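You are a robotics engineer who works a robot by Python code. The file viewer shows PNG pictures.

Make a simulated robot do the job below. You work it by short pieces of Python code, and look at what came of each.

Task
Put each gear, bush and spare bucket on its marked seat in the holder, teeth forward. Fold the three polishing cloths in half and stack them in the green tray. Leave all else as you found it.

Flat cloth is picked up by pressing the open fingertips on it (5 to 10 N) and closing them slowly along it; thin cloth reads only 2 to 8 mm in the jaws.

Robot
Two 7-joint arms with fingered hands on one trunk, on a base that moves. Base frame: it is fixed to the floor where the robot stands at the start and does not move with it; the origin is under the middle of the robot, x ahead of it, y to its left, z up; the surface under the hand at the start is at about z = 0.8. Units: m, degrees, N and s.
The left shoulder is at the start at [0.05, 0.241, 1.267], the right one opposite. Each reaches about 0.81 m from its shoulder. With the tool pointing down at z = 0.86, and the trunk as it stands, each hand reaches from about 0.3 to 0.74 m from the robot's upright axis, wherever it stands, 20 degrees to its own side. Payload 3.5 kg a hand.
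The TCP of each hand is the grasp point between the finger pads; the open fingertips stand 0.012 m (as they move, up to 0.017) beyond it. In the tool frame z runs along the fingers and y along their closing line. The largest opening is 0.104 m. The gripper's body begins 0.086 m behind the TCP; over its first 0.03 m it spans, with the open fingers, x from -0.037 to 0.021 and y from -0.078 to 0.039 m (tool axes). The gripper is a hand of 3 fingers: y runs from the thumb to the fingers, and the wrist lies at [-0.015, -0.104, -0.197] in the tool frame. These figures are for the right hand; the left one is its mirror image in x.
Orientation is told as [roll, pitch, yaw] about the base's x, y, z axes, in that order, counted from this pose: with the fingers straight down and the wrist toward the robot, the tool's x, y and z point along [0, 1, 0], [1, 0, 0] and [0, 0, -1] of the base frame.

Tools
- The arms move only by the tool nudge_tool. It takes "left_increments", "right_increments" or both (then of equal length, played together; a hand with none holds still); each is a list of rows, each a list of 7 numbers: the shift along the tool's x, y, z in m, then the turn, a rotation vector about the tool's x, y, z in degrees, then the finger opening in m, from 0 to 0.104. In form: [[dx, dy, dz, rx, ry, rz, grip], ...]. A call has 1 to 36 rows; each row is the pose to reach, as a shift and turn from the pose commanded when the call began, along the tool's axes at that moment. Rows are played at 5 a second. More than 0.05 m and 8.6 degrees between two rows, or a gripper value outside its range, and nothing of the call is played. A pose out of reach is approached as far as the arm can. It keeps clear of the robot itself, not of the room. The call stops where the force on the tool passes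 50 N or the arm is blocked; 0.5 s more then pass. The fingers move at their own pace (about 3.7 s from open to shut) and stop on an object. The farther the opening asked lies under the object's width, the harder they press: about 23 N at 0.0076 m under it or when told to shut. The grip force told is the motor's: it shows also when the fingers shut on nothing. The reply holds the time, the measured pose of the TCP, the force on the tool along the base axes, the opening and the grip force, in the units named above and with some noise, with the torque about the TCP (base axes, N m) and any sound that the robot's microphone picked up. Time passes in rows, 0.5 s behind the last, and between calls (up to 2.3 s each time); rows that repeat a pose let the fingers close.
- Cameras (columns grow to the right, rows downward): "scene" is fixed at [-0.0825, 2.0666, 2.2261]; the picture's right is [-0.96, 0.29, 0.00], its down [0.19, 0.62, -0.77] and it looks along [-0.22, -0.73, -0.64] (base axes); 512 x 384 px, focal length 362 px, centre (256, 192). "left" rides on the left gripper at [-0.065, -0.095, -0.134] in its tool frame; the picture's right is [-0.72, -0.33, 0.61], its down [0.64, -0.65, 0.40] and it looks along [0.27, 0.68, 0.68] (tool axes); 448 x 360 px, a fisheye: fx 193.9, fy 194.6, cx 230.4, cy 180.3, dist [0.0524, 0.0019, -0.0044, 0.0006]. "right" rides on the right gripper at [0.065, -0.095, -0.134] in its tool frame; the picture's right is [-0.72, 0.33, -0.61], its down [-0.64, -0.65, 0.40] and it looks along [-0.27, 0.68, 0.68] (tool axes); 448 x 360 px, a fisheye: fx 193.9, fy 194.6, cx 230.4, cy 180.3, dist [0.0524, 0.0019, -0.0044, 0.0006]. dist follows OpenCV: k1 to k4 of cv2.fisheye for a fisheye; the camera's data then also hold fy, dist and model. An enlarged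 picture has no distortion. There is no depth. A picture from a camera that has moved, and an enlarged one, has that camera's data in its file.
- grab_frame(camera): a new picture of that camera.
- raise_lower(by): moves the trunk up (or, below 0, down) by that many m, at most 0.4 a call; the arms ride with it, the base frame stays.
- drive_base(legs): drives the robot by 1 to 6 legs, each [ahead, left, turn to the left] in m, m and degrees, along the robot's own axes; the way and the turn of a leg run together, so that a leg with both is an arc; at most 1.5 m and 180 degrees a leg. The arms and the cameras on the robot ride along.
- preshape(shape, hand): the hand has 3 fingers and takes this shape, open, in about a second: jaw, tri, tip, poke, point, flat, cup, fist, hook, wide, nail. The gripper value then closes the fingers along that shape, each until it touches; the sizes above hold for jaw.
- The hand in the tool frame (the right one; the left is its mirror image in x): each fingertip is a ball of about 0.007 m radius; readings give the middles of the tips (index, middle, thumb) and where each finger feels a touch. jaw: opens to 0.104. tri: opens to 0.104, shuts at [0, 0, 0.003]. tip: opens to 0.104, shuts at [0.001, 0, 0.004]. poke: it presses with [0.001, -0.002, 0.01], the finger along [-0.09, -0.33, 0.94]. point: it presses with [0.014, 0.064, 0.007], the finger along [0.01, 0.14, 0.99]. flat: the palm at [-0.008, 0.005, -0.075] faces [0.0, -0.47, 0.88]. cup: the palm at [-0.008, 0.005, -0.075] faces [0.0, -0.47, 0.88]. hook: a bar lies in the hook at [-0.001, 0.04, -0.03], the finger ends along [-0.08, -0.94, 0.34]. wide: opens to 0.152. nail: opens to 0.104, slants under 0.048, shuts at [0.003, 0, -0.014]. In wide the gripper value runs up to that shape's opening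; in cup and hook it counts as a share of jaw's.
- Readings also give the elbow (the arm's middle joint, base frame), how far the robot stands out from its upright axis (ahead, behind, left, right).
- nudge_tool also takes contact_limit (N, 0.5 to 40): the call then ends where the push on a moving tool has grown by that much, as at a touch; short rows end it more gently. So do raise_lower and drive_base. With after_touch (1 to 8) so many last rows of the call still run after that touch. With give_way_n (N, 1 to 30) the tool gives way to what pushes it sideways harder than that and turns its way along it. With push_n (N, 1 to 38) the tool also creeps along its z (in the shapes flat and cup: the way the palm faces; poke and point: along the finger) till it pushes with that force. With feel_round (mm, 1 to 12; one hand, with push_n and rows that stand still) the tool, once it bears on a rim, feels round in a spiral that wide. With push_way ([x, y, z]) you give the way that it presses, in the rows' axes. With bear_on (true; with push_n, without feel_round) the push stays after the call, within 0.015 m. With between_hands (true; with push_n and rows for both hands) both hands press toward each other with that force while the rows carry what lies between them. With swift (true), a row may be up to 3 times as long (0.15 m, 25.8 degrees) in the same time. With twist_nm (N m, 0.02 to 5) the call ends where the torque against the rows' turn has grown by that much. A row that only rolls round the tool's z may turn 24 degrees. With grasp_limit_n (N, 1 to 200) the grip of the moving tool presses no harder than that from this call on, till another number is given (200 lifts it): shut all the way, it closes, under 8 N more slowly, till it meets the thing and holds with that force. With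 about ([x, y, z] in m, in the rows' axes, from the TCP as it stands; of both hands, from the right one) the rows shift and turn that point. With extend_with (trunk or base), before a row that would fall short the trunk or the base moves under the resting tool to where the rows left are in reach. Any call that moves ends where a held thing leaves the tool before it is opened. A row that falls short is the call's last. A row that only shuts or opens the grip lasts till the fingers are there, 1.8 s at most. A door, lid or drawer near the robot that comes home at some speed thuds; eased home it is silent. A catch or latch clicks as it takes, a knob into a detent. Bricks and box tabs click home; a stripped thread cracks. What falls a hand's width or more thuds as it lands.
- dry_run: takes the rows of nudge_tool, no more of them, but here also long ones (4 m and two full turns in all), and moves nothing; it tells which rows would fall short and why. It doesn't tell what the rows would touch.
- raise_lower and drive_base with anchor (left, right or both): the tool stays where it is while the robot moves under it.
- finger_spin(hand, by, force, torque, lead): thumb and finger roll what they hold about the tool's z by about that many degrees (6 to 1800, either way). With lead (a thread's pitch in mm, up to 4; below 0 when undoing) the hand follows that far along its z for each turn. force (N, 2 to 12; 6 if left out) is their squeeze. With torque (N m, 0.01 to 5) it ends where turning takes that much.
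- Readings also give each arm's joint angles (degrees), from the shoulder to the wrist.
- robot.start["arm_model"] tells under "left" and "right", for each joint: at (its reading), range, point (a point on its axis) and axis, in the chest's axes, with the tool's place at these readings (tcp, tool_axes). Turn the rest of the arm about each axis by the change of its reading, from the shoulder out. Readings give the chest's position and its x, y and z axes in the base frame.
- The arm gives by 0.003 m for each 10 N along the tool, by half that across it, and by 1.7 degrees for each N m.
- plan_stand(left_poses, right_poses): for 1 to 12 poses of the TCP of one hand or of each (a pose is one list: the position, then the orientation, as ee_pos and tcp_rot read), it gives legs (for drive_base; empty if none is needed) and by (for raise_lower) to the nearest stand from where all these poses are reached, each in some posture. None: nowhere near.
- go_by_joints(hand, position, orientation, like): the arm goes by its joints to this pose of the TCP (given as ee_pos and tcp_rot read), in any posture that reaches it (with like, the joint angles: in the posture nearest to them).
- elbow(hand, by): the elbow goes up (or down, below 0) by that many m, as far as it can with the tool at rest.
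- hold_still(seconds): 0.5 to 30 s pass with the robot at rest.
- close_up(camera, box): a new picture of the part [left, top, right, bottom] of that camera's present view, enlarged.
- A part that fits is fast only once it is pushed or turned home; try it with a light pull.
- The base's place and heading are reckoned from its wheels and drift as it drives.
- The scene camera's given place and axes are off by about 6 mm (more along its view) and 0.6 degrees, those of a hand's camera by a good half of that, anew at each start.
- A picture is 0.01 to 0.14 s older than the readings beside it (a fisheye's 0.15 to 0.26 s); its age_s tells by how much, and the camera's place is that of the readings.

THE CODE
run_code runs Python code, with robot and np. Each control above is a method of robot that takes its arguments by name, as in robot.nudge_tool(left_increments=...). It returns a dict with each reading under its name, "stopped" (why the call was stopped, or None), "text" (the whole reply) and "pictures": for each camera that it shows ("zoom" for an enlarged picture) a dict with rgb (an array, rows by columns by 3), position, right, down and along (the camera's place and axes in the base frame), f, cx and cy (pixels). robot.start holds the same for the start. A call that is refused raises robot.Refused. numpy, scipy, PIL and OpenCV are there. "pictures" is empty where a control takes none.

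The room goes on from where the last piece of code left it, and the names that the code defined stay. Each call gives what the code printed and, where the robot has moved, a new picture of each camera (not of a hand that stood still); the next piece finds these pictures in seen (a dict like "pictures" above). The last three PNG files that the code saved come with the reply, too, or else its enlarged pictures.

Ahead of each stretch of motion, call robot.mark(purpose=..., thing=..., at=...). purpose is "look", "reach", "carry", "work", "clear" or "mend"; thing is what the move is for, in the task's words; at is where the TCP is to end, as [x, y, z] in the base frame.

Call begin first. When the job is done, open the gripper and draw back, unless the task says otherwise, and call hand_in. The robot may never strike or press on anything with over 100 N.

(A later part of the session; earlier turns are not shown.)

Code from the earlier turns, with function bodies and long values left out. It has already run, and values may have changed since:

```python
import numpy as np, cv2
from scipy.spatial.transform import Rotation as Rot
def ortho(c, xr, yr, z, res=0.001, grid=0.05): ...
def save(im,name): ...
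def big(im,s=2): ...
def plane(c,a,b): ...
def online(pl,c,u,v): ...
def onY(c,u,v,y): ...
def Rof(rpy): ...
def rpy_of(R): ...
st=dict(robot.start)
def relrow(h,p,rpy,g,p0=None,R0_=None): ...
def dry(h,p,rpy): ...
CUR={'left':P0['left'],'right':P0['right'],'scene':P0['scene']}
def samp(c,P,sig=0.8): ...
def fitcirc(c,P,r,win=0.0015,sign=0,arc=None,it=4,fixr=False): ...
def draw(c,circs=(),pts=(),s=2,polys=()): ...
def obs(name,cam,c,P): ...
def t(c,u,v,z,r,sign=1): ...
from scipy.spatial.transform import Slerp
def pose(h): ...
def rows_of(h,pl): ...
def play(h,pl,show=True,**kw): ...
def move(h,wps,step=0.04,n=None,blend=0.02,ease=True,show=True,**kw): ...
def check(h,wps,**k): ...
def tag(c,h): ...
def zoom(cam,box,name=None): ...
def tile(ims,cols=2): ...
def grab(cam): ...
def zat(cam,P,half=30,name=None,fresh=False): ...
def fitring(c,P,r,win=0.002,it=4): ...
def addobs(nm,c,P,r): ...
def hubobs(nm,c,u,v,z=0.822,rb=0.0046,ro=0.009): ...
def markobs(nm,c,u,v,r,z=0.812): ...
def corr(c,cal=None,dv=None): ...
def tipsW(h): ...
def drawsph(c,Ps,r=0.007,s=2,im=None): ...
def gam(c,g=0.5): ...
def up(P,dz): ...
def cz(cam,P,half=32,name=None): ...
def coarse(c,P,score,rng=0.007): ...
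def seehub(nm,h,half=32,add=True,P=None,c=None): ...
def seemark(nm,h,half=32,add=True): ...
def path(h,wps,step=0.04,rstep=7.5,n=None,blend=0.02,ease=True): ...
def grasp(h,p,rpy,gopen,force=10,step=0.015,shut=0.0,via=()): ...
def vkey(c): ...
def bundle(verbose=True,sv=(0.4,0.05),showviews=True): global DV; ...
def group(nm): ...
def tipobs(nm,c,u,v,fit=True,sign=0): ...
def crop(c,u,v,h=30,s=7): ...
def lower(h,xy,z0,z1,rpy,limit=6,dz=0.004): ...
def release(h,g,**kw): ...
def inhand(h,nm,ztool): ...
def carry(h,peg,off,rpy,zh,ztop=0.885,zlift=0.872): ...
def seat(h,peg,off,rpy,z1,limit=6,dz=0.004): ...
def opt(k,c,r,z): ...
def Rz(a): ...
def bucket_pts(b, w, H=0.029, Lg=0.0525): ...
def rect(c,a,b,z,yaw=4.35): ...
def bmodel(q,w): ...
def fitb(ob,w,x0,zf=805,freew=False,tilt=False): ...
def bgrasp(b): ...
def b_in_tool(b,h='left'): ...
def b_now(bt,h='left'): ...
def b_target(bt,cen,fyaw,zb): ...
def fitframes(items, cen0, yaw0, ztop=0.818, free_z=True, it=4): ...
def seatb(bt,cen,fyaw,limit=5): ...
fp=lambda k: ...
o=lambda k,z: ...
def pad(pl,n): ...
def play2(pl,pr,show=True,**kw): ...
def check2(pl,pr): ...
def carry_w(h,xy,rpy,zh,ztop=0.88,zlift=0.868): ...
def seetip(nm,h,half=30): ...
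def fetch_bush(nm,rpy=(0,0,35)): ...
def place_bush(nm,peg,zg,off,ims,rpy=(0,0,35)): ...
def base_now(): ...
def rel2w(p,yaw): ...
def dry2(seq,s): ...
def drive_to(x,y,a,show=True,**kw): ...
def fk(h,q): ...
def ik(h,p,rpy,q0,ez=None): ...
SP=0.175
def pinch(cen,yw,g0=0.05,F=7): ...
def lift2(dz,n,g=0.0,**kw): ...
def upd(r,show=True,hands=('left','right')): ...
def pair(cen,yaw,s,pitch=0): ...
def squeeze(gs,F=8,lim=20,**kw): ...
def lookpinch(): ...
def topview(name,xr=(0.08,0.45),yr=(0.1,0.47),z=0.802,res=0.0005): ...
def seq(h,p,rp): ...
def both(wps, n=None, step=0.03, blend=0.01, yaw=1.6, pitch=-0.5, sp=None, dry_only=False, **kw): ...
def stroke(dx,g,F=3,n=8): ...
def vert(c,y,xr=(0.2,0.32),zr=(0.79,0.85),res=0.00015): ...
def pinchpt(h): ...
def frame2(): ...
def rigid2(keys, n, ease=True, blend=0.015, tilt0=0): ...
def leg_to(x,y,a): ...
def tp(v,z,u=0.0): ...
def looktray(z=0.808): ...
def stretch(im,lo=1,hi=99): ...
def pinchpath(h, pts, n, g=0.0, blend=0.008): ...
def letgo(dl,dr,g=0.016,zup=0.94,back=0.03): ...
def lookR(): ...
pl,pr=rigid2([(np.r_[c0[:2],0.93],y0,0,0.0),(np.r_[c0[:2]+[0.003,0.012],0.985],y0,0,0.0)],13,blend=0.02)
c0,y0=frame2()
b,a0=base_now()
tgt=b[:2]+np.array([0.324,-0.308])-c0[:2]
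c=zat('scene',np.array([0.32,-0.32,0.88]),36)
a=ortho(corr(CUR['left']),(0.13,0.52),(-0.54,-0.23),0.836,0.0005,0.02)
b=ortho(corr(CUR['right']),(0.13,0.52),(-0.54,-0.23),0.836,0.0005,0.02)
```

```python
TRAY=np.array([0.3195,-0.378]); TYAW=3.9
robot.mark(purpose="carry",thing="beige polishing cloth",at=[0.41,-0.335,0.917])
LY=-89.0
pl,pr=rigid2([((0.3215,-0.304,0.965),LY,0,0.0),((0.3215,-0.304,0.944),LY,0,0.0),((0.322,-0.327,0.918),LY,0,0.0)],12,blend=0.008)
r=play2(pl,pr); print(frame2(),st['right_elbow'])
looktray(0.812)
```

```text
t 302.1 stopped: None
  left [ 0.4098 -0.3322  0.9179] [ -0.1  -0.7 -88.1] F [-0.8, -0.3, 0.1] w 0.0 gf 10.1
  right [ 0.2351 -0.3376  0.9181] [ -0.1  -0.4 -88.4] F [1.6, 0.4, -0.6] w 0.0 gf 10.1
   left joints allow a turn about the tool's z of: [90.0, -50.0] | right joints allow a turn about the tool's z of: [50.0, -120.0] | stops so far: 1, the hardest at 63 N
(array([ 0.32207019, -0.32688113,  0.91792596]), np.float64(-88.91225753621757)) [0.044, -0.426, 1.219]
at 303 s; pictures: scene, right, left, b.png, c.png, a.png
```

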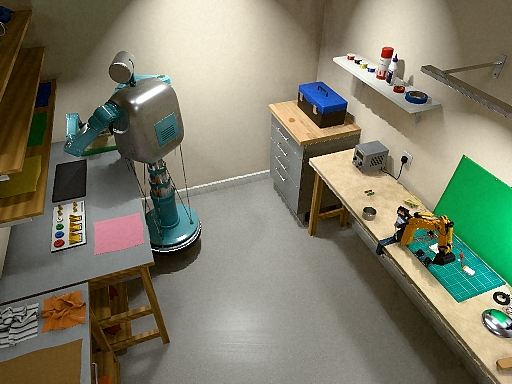

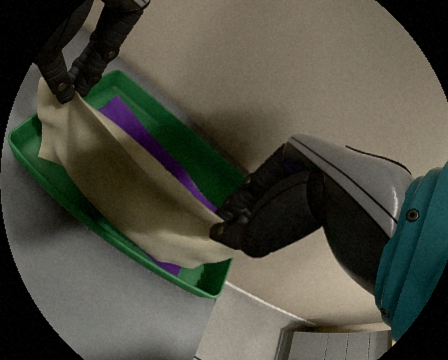

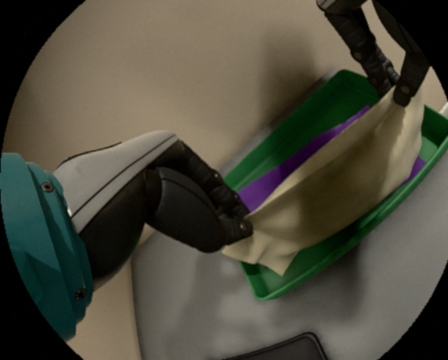

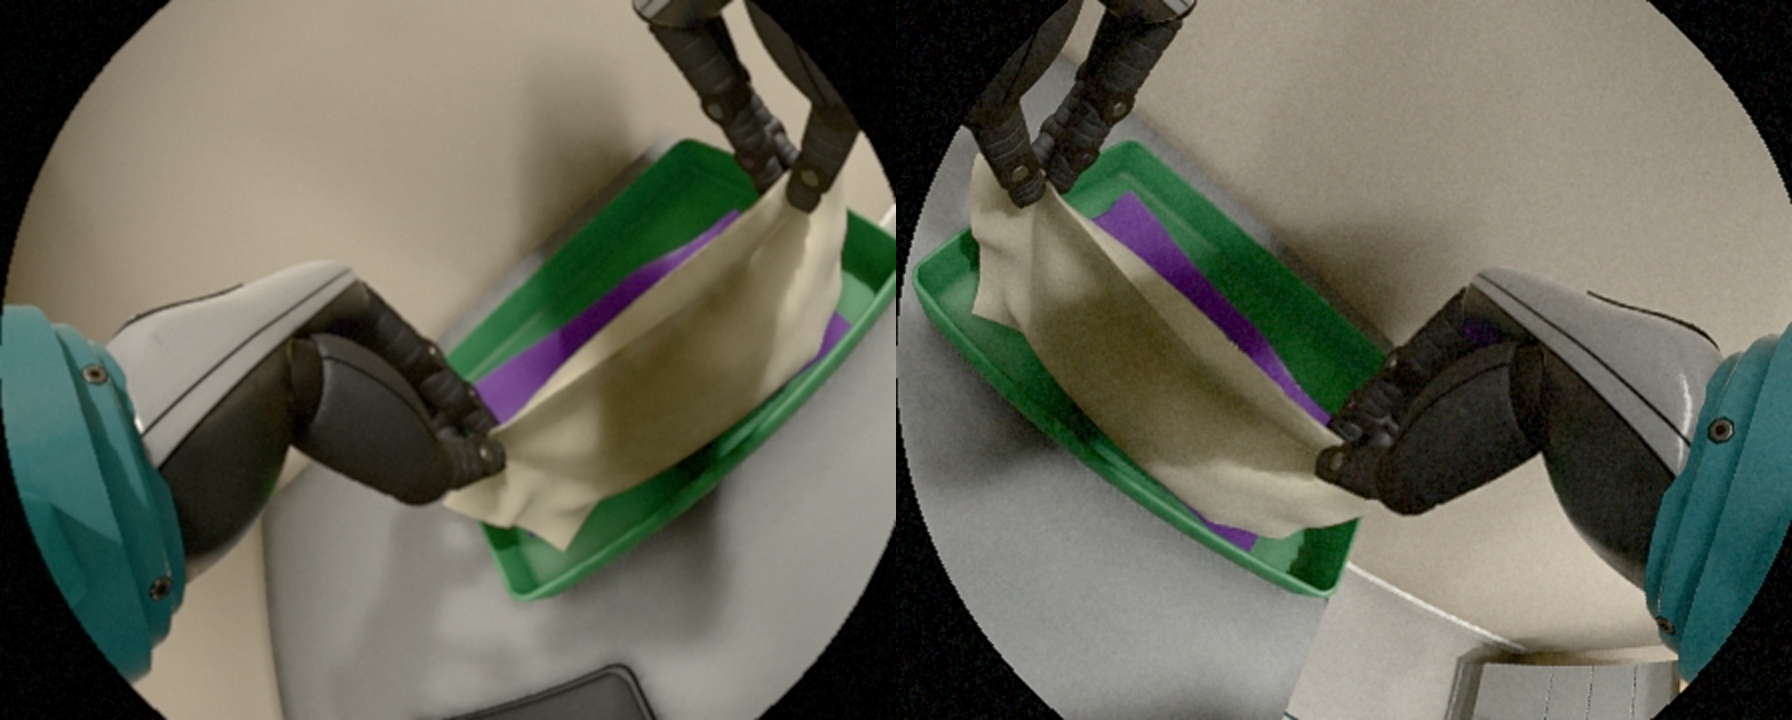

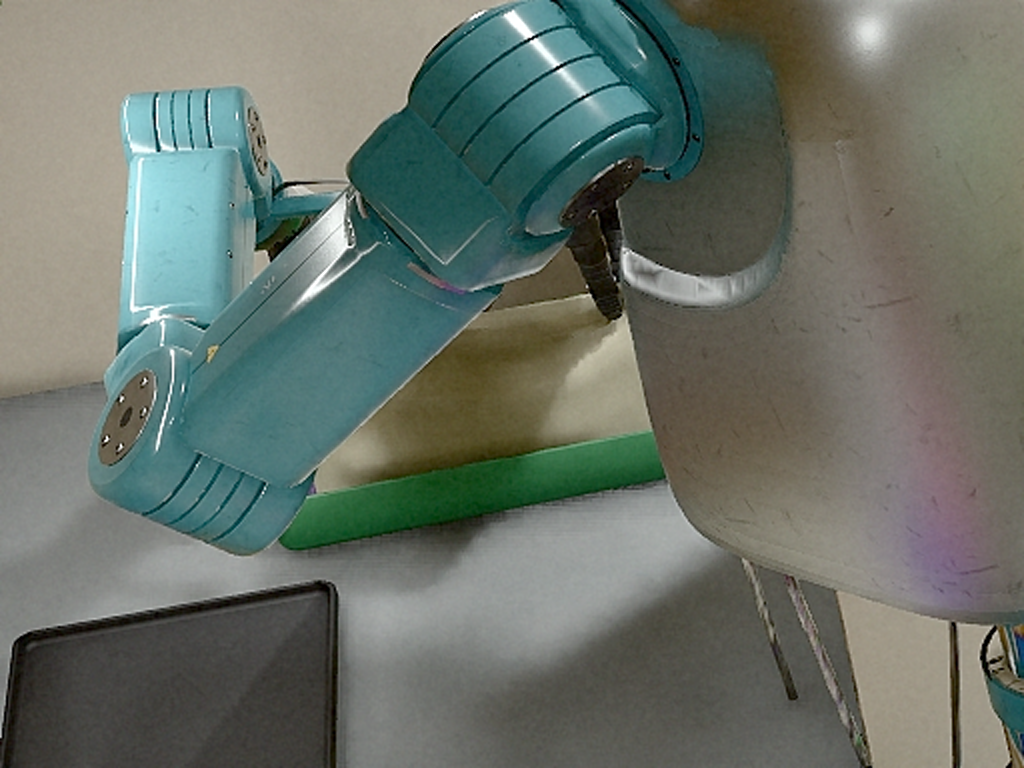

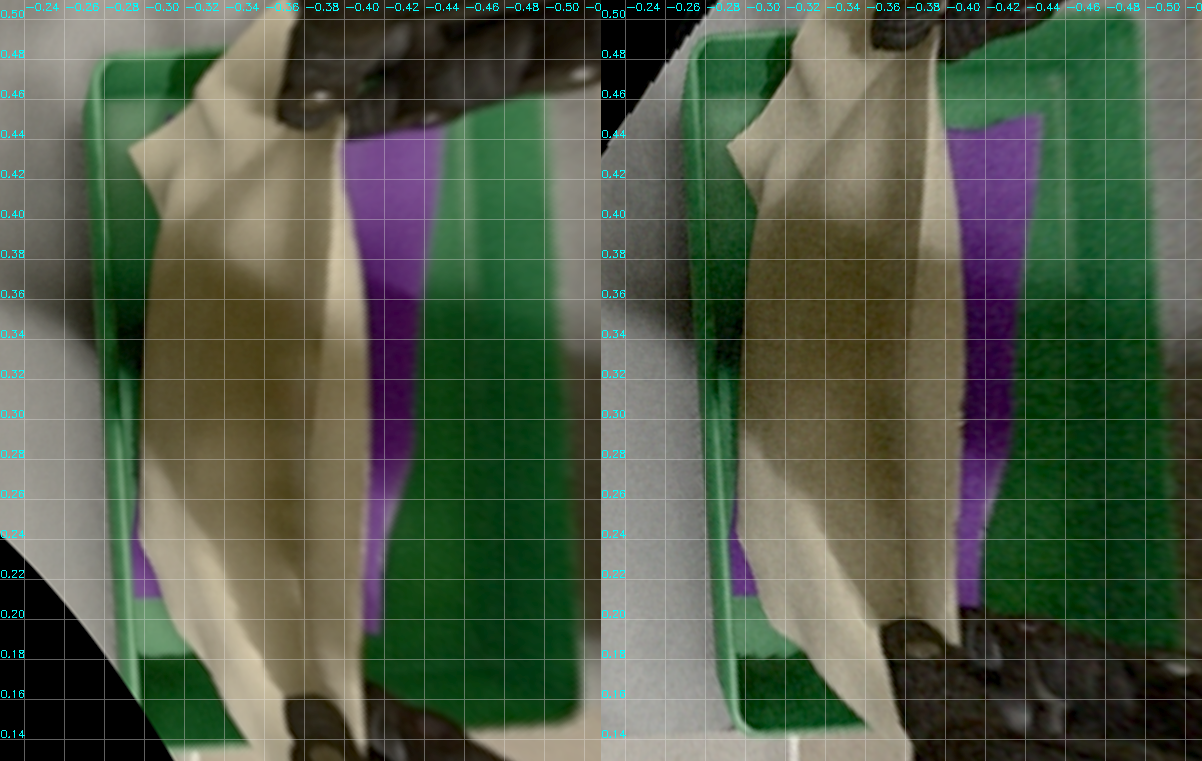

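```python
robot.mark(purpose="carry",thing="beige polishing cloth",at=[0.41,-0.425,0.842])
pl,pr=rigid2([((0.3225,-0.375,0.878),LY,0,0.0),((0.323,-0.417,0.842),LY,0,0.0)],13,blend=0.01)
print(check2(pl,pr))
r=play2(pl,pr); print(frame2(),st['right_elbow'])
looktray(0.814)
```

```text
['every row is in reach']
t 305.6 stopped: None
  left [ 0.41   -0.4223  0.842 ] [  0.   -0.7 -88.2] F [-0.9, 0.0, 0.4] w 0.0 gf 9.4
  right [ 0.2361 -0.4273  0.8426] [ -0.1  -0.5 -88.4] F [1.3, 0.2, 0.2] w 0.0 gf 9.7
   left joints allow a turn about the tool's z of: [30.0, -90.0] | right joints allow a turn about the tool's z of: [80.0, -190.0] | stops so far: 1, the hardest at 63 N
(array([ 0.32290668, -0.41694941,  0.84222076]), np.float64(-89.14984476005348)) [0.01, -0.443, 1.181]
at 306 s; pictures: scene, right, left, b.png, c.png, a.png
```

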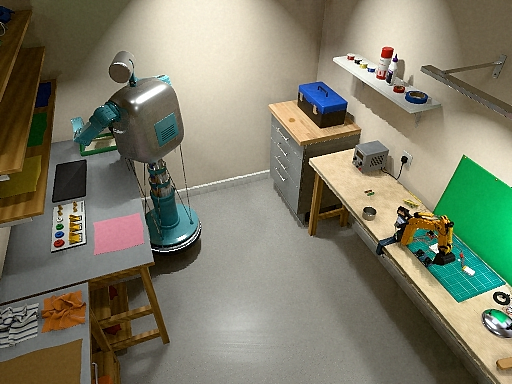

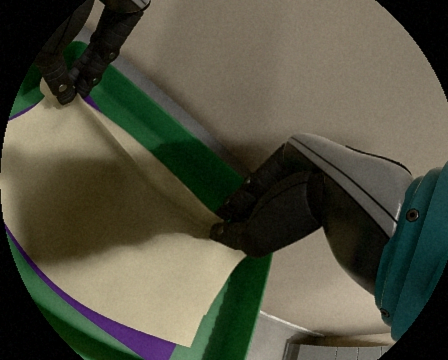

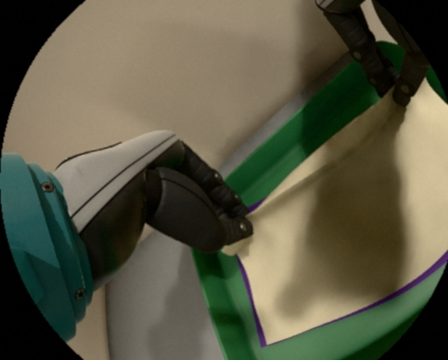

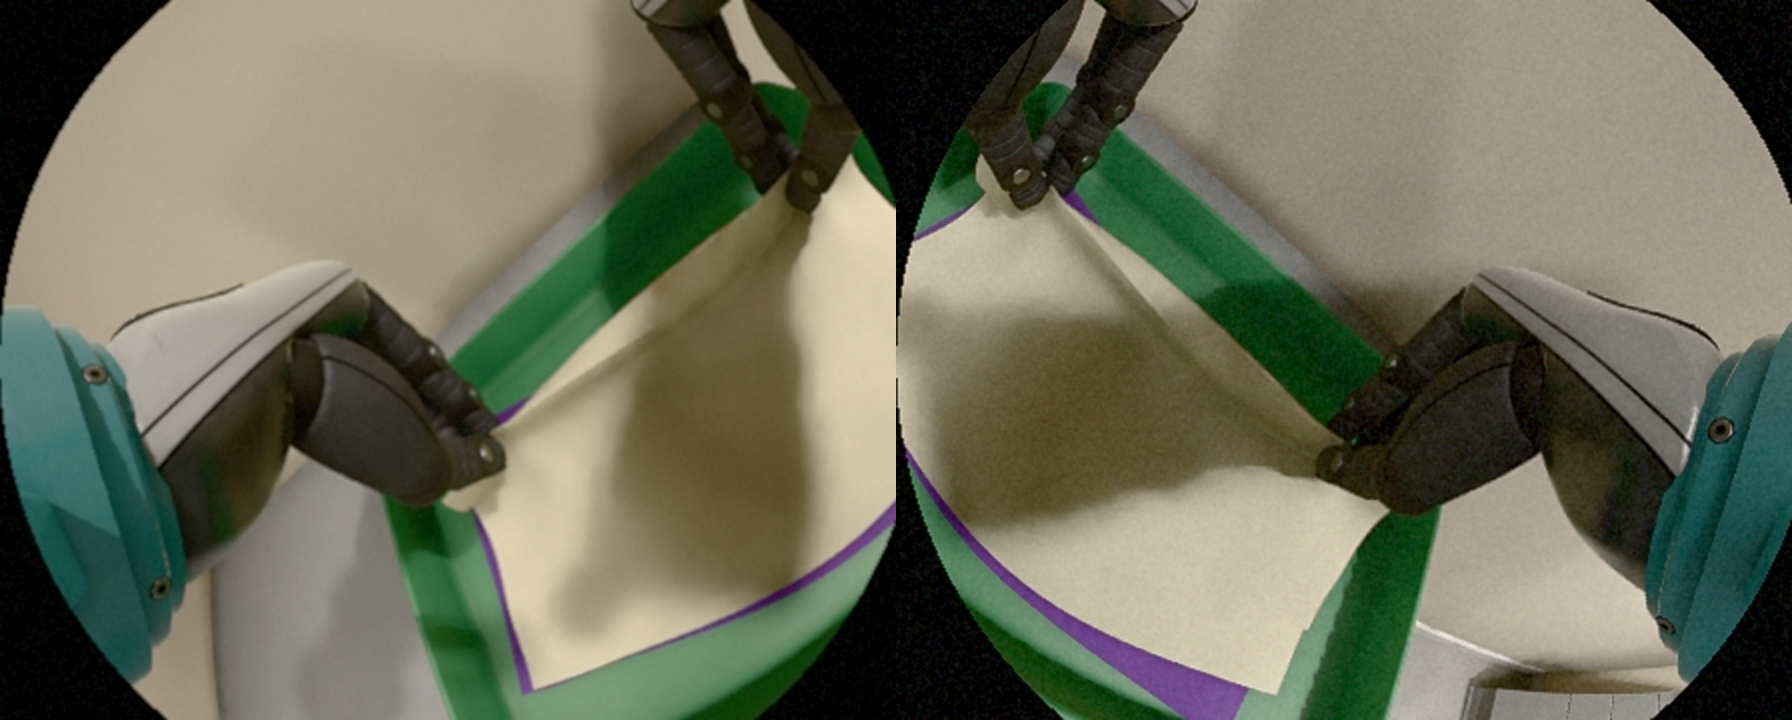

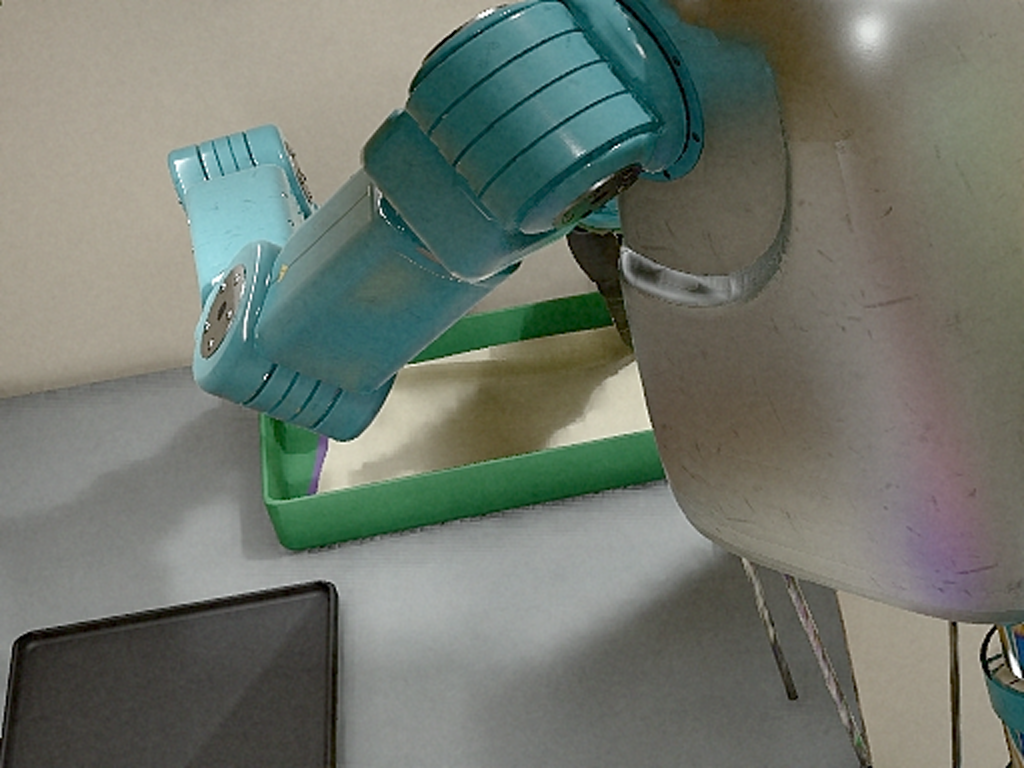

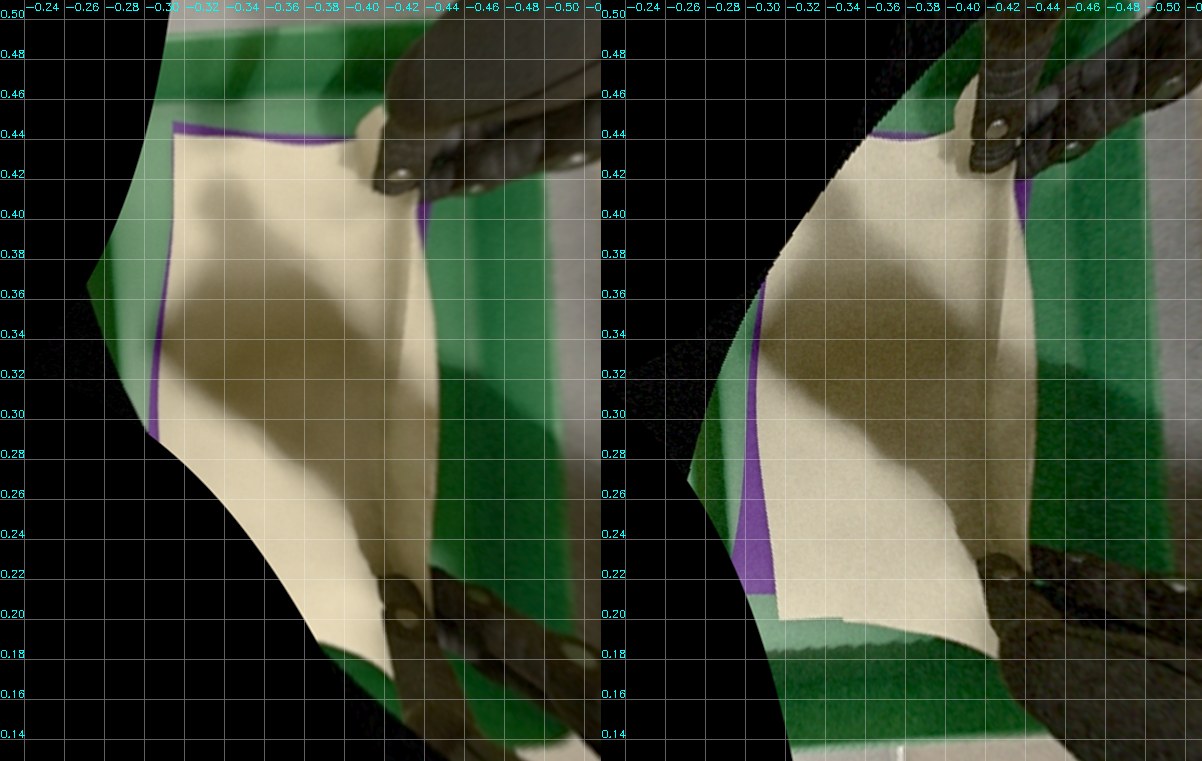

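```python
a=zat('left',np.array([0.44,-0.36,0.812]),60); b=zat('right',np.array([0.205,-0.36,0.812]),60)
save(tile([big(gam(a,0.8)['rgb']),big(gam(b,0.8)['rgb'])]),'b.png')
a2=zat('left',pose('right')[0]+[0.02,0,-0.005],50); b2=zat('right',pose('left')[0]+[-0.01,0.02,-0.015],50)
save(tile([big(gam(a2,0.8)['rgb']),big(gam(b2,0.8)['rgb'])]),'c.png')
```

```text
at 306 s; pictures: b.png, c.png
```

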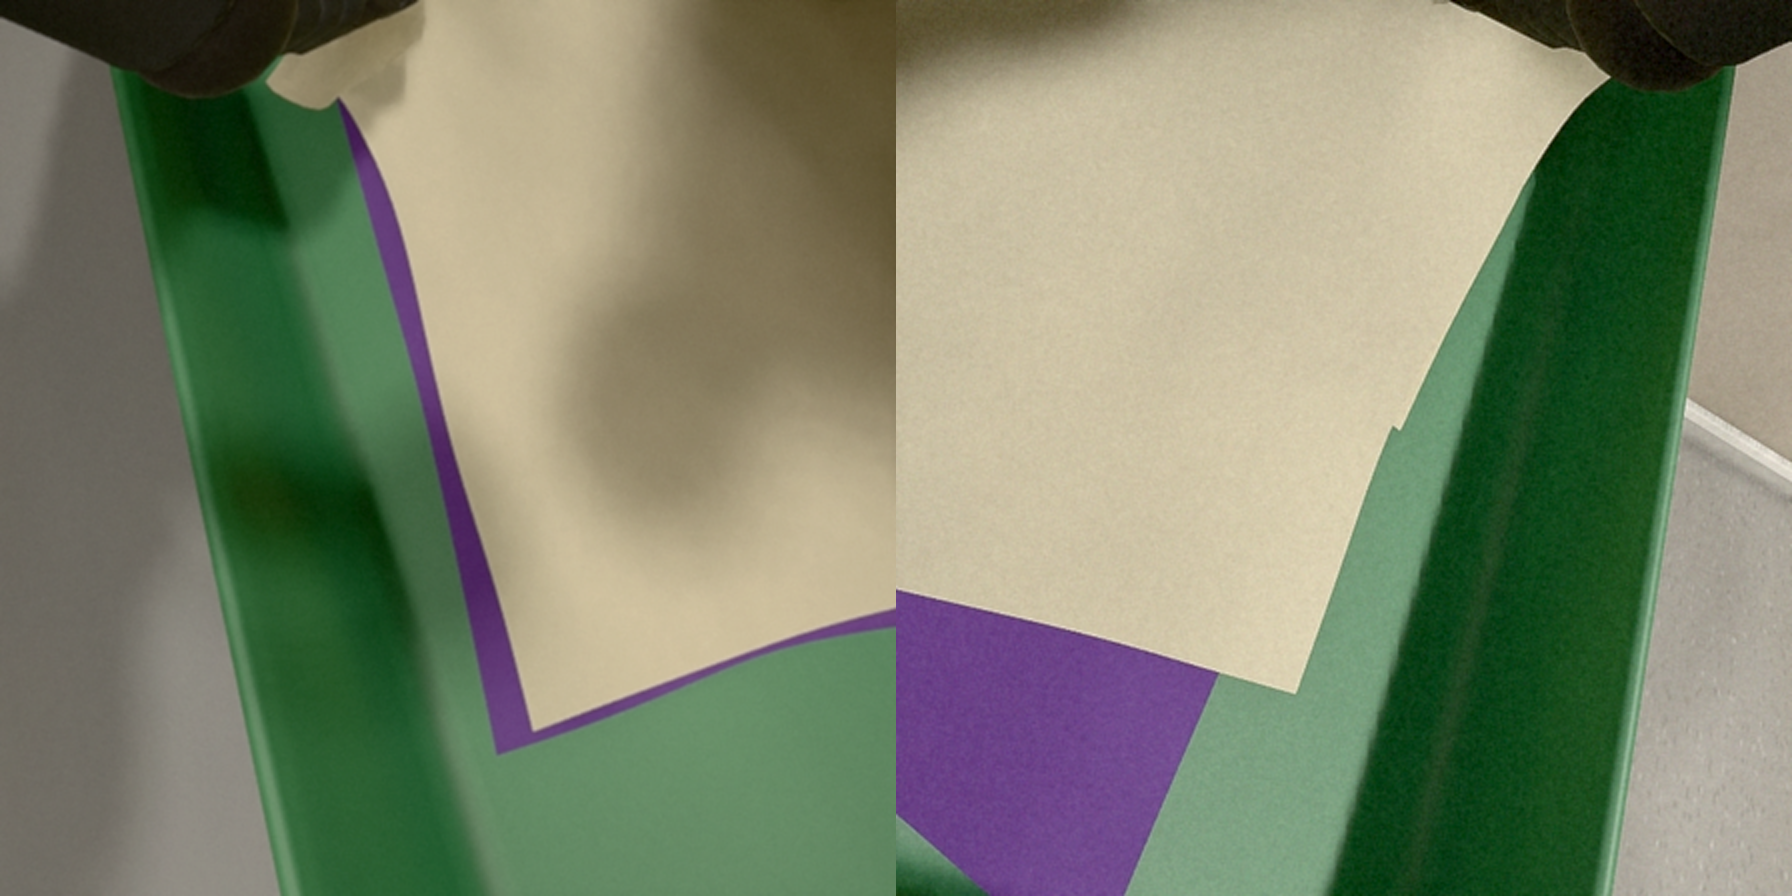

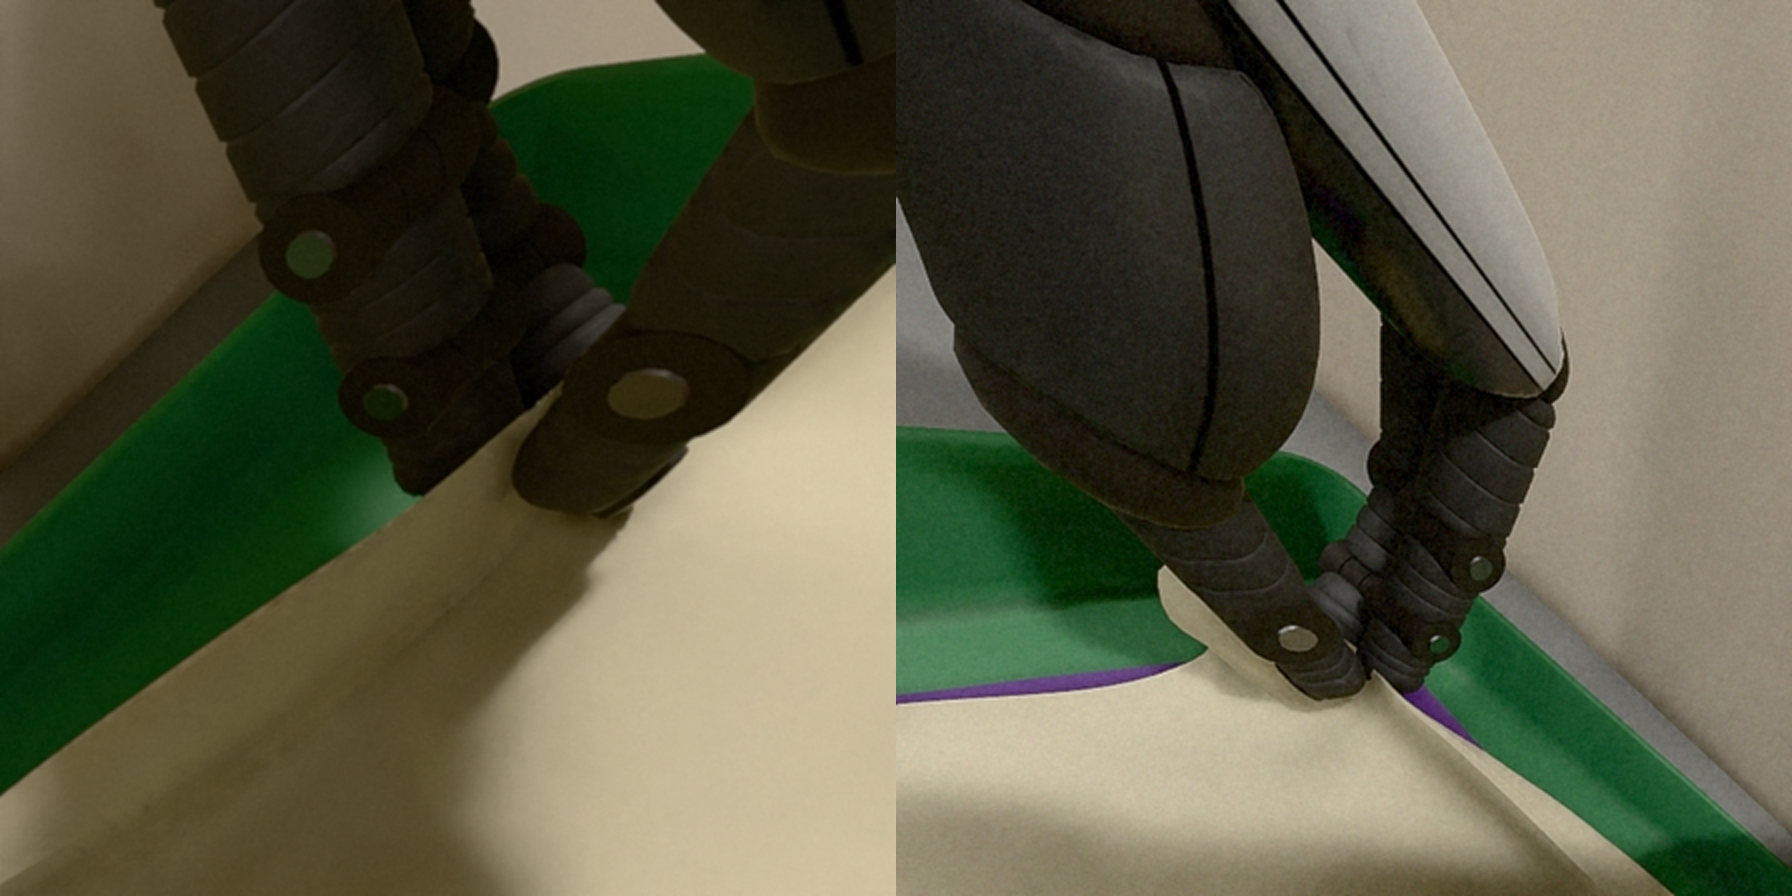

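```python
robot.mark(purpose="clear",thing="beige polishing cloth",at=[0.43,-0.30,0.93])
def letgo2(d,cen,yaw,n2=8,g=0.016):
    tg=dict(zip(('left','right'),pair(cen,yaw,SP,-0.5))); out=[]
    for h in ('left','right'):
        p,R=pose(h); e=np.array([0,-1.,0]); u=np.array([0,0,1.])
        P=[(0.12*d,0),(0.3*d,0),(0.52*d,0.001),(0.76*d,0.002),(0.94*d,0.005),(d,0.013),(d,0.028)]
        rows=[(p+e*a+u*b,R,g) for a,b in P]
        p1=rows[-1][0]; pe,re=tg[h]; mid=p1+[0,0.005,0.045]
        w=np.array([0.8,1,1.1,1.1,1,0.7,0.35,0.05][:n2]); s=np.cumsum(w)/w.sum()
        sl=Slerp([0,1],Rot.from_matrix(np.array([R,Rof(re)])))
        for t in s: rows.append(((1-t)**2*p1+2*t*(1-t)*mid+t*t*pe,sl(min(t,1)).as_matrix(),0.04))
        out.append(rows)
    return out
b,a0=base_now()
pl,pr=letgo2(0.016,np.array([b[0]+0.375,b[1]-0.29,0.93]),-88.5)
print(check2(pl,pr))
r=play2(pl,pr); print(st['left_elbow'],st['right_elbow'])
looktray(0.816)
```

```text
['every row is in reach']
t 309.0 stopped: None
  left [ 0.4464 -0.298   0.93  ] [  0.   -0.6 -88.6] F [-0.3, -0.7, 0.3] w 0.0388 gf 0.0
  right [ 0.271  -0.3026  0.9298] [ -0.1  -0.4 -88.5] F [-0.5, 0.0, 0.2] w 0.0385 gf 0.1
   left joints allow a turn about the tool's z of: [100.0, -50.0] | right joints allow a turn about the tool's z of: [50.0, -120.0] | stops so far: 1, the hardest at 63 N
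[0.432, 0.084, 1.082] [0.067, -0.394, 1.193]
at 309 s; pictures: scene, right, left, b.png, c.png, a.png
```

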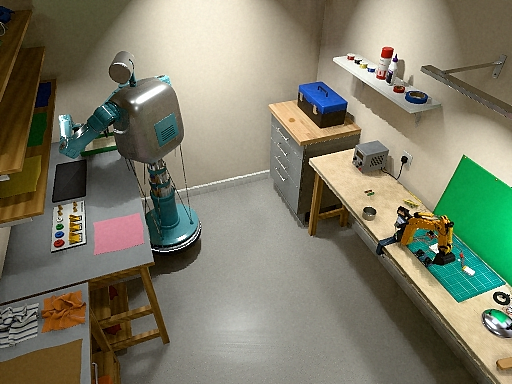

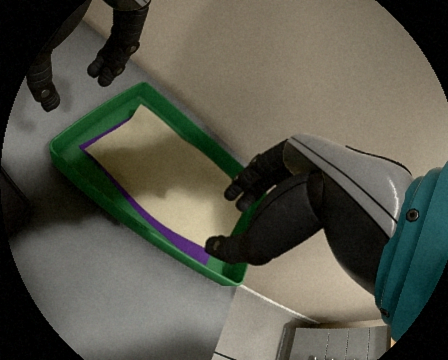

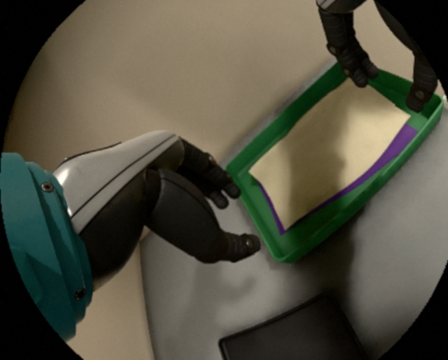

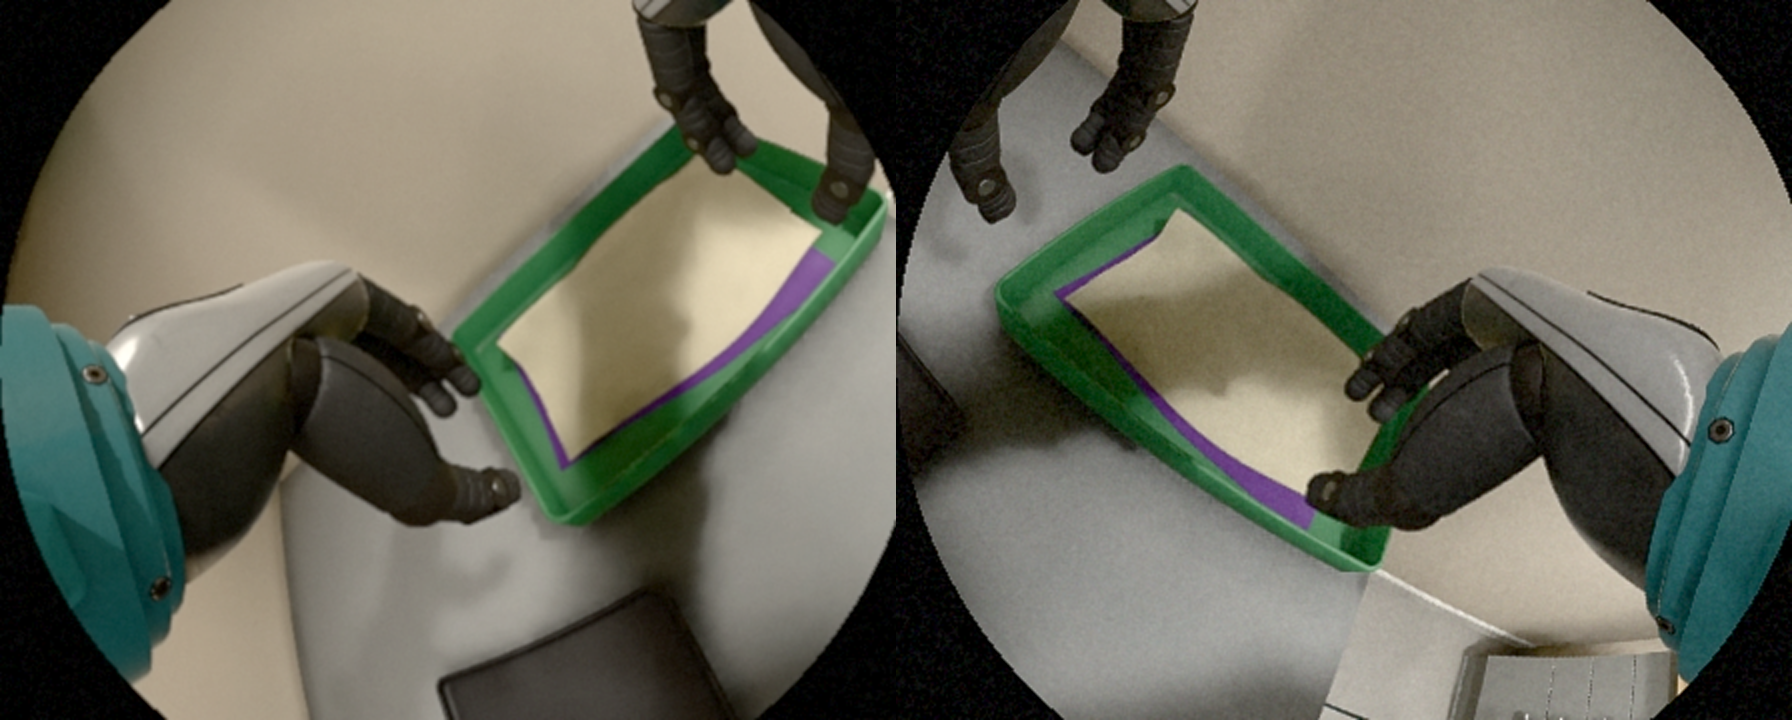

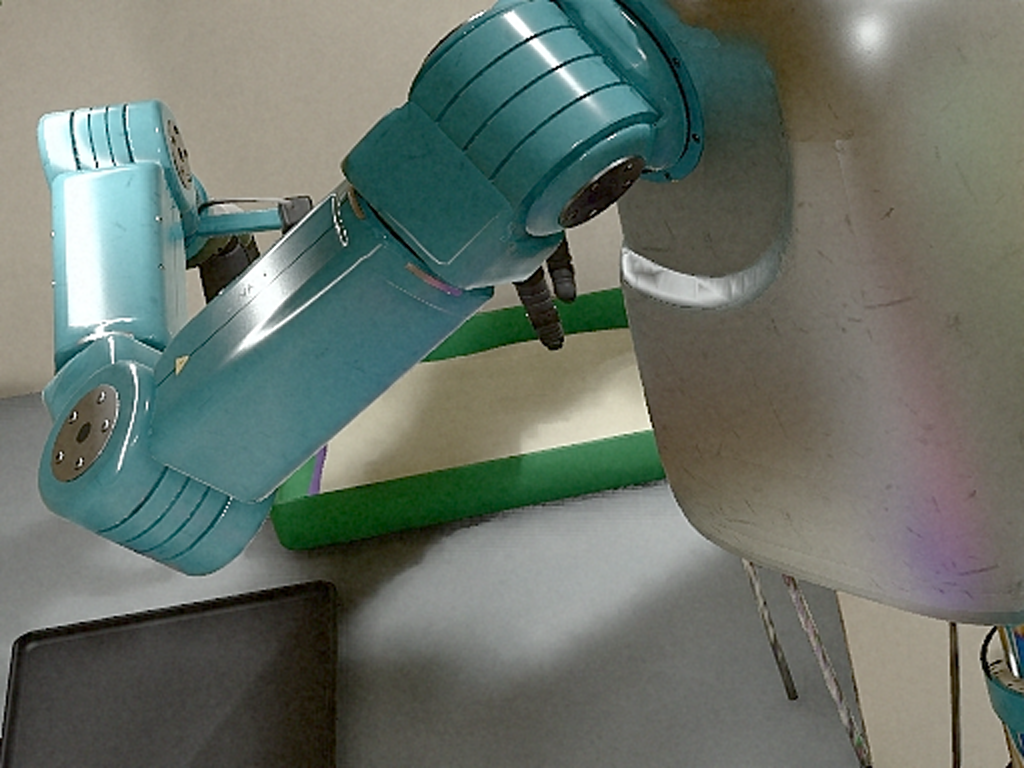

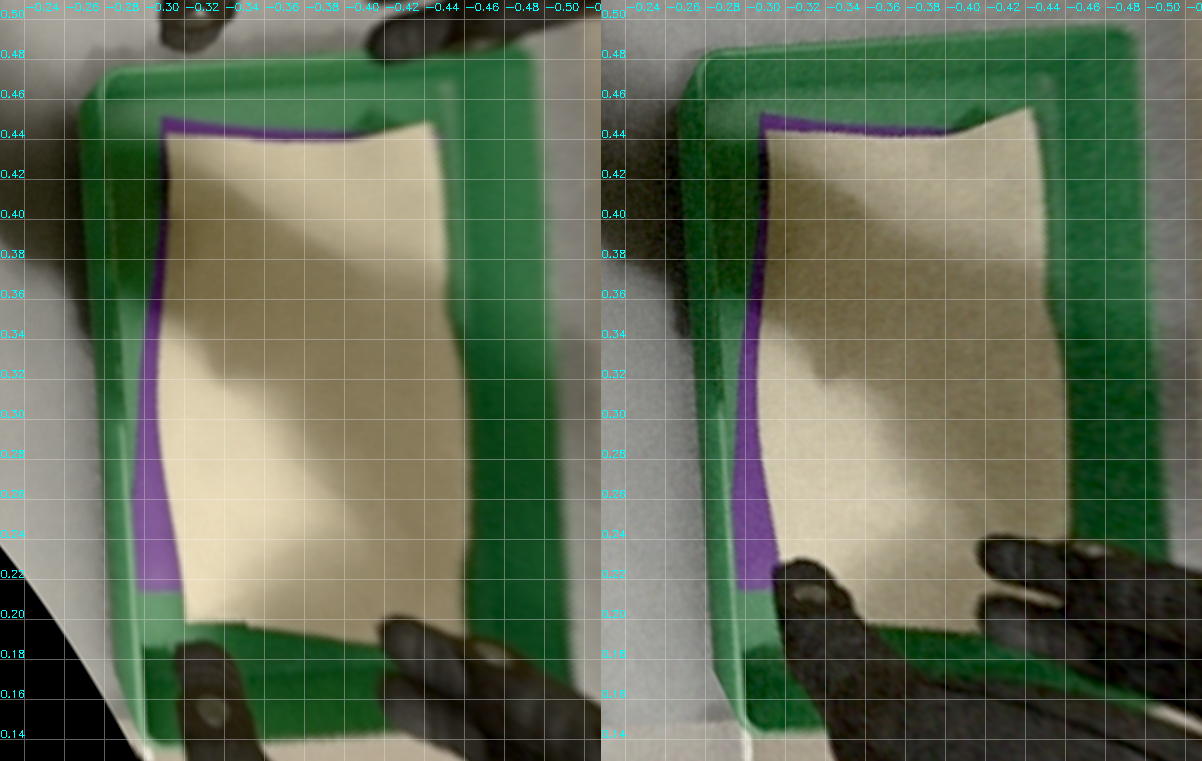

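```python
robot.mark(purpose="reach",thing="pink polishing cloth",at=[0.32,0.558,0.93])
b,a0=base_now()
leg=leg_to(-0.145,0.845,-47.0); print(leg)
r=upd(robot.drive_base(legs=[leg]))
print(base_now(),st['left_elbow'],st['right_elbow'])
grab('scene');grab('left');grab('right')
topview('a.png',(0.06,0.43),(0.38,0.75),0.802,0.0005)
```

```text
[-0.7150739103660166, 0.48601573714233454, 0.5]
t 313.7 stopped: None
  left [0.3226 0.541  0.9302] [  0.   -0.5 -90. ] F [-0.3, -0.3, -0.1] w 0.0388 gf 0.1
  right [0.1465 0.5408 0.9304] [ -0.1  -0.4 -89.9] F [0.0, 0.0, -0.5] w 0.0385 gf 0.0
   stops so far: 1, the hardest at 63 N
(array([-0.1336,  0.8427,  0.    ]), -49.3) [0.318, 0.923, 1.082] [-0.06, 0.454, 1.194]
at 314 s; pictures: scene, right, left, a.png
```

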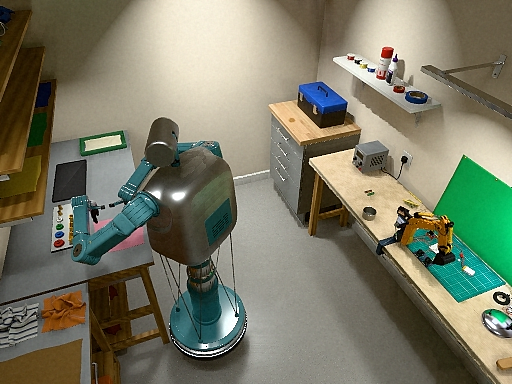

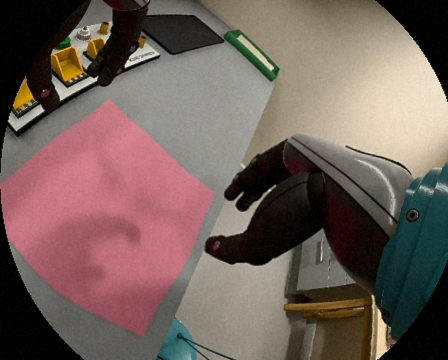

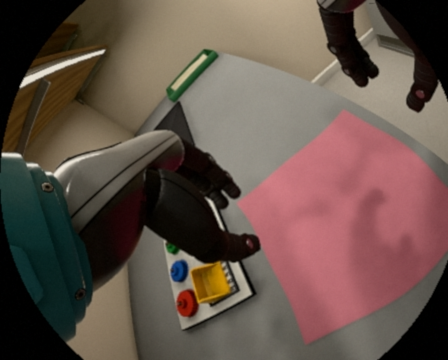

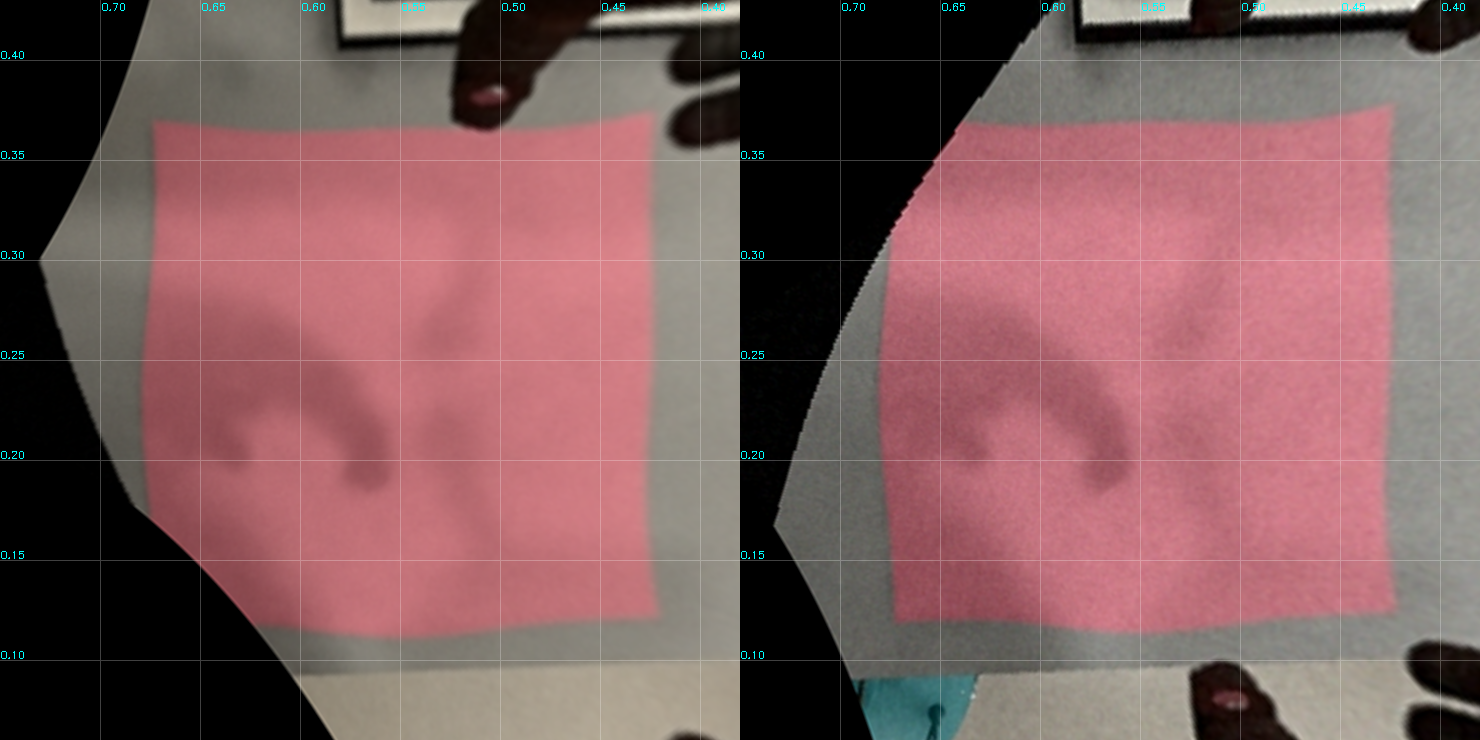

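```python
CY=-89.4; cen=np.array([0.2435,0.5445,0.814])
robot.mark(purpose="reach",thing="pink polishing cloth",at=[0.331,0.545,0.814])
print(both([(cen+[0,0,0.03],0.04,CY),(cen,0.04,CY)],n=9,dry_only=True))
r=both([(cen+[0,0,0.03],0.04,CY),(cen,0.04,CY)],n=9)
robot.mark(purpose="work",thing="pink polishing cloth",at=[0.331,0.545,0.812])
squeeze([0.04]*4+[0.0]*3,F=8,lim=7)
lookpinch()
topview('c.png',(0.06,0.43),(0.38,0.75),0.802,0.0005); print(pinchpt('left'),pinchpt('right'))
```

```text
['every row is in reach']
t 315.6 stopped: None
  left [0.3308 0.5463 0.8136] [ -0.1  -0.4 -89.5] F [-0.4, 0.2, 0.4] w 0.0388 gf 0.1
  right [0.1563 0.5443 0.8144] [  0.1  -0.5 -89.5] F [0.4, -0.1, -0.1] w 0.0385 gf 0.2
   left joints allow a turn about the tool's z of: [60.0, -50.0] | right joints allow a turn about the tool's z of: [50.0, -120.0] | stops so far: 1, the hardest at 63 N
t 319.2 stopped: None
  left [0.3311 0.5466 0.8107] [  0.   -0.4 -89.5] F [-0.4, 2.7, 7.8] w 0.0053 gf 6.9
  right [0.1568 0.546  0.8118] [  0.4  -0.3 -89.4] F [-0.3, 2.0, 7.8] w 0.001 gf 7.4
   left joints allow a turn about the tool's z of: [60.0, -50.0] | right joints allow a turn about the tool's z of: [40.0, -120.0] | stops so far: 1, the hardest at 63 N
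left [[-0.0053, -0.0041, 0.0011], [0.0111, -0.0014, 0.0019], [0.0002, -0.0187, 0.0021]] [None, None, [-0.0041, -0.0222, 0.0112]]
right [[0.0046, -0.0041, 0.003], [-0.0109, -0.0024, 0.0027], [-0.001, -0.0174, 0.0027]] None
[0.33255635 0.55733786 0.81062513] [0.15461705 0.55630249 0.81173145]
at 319 s; pictures: scene, right, left, a.png, b.png, c.png
```

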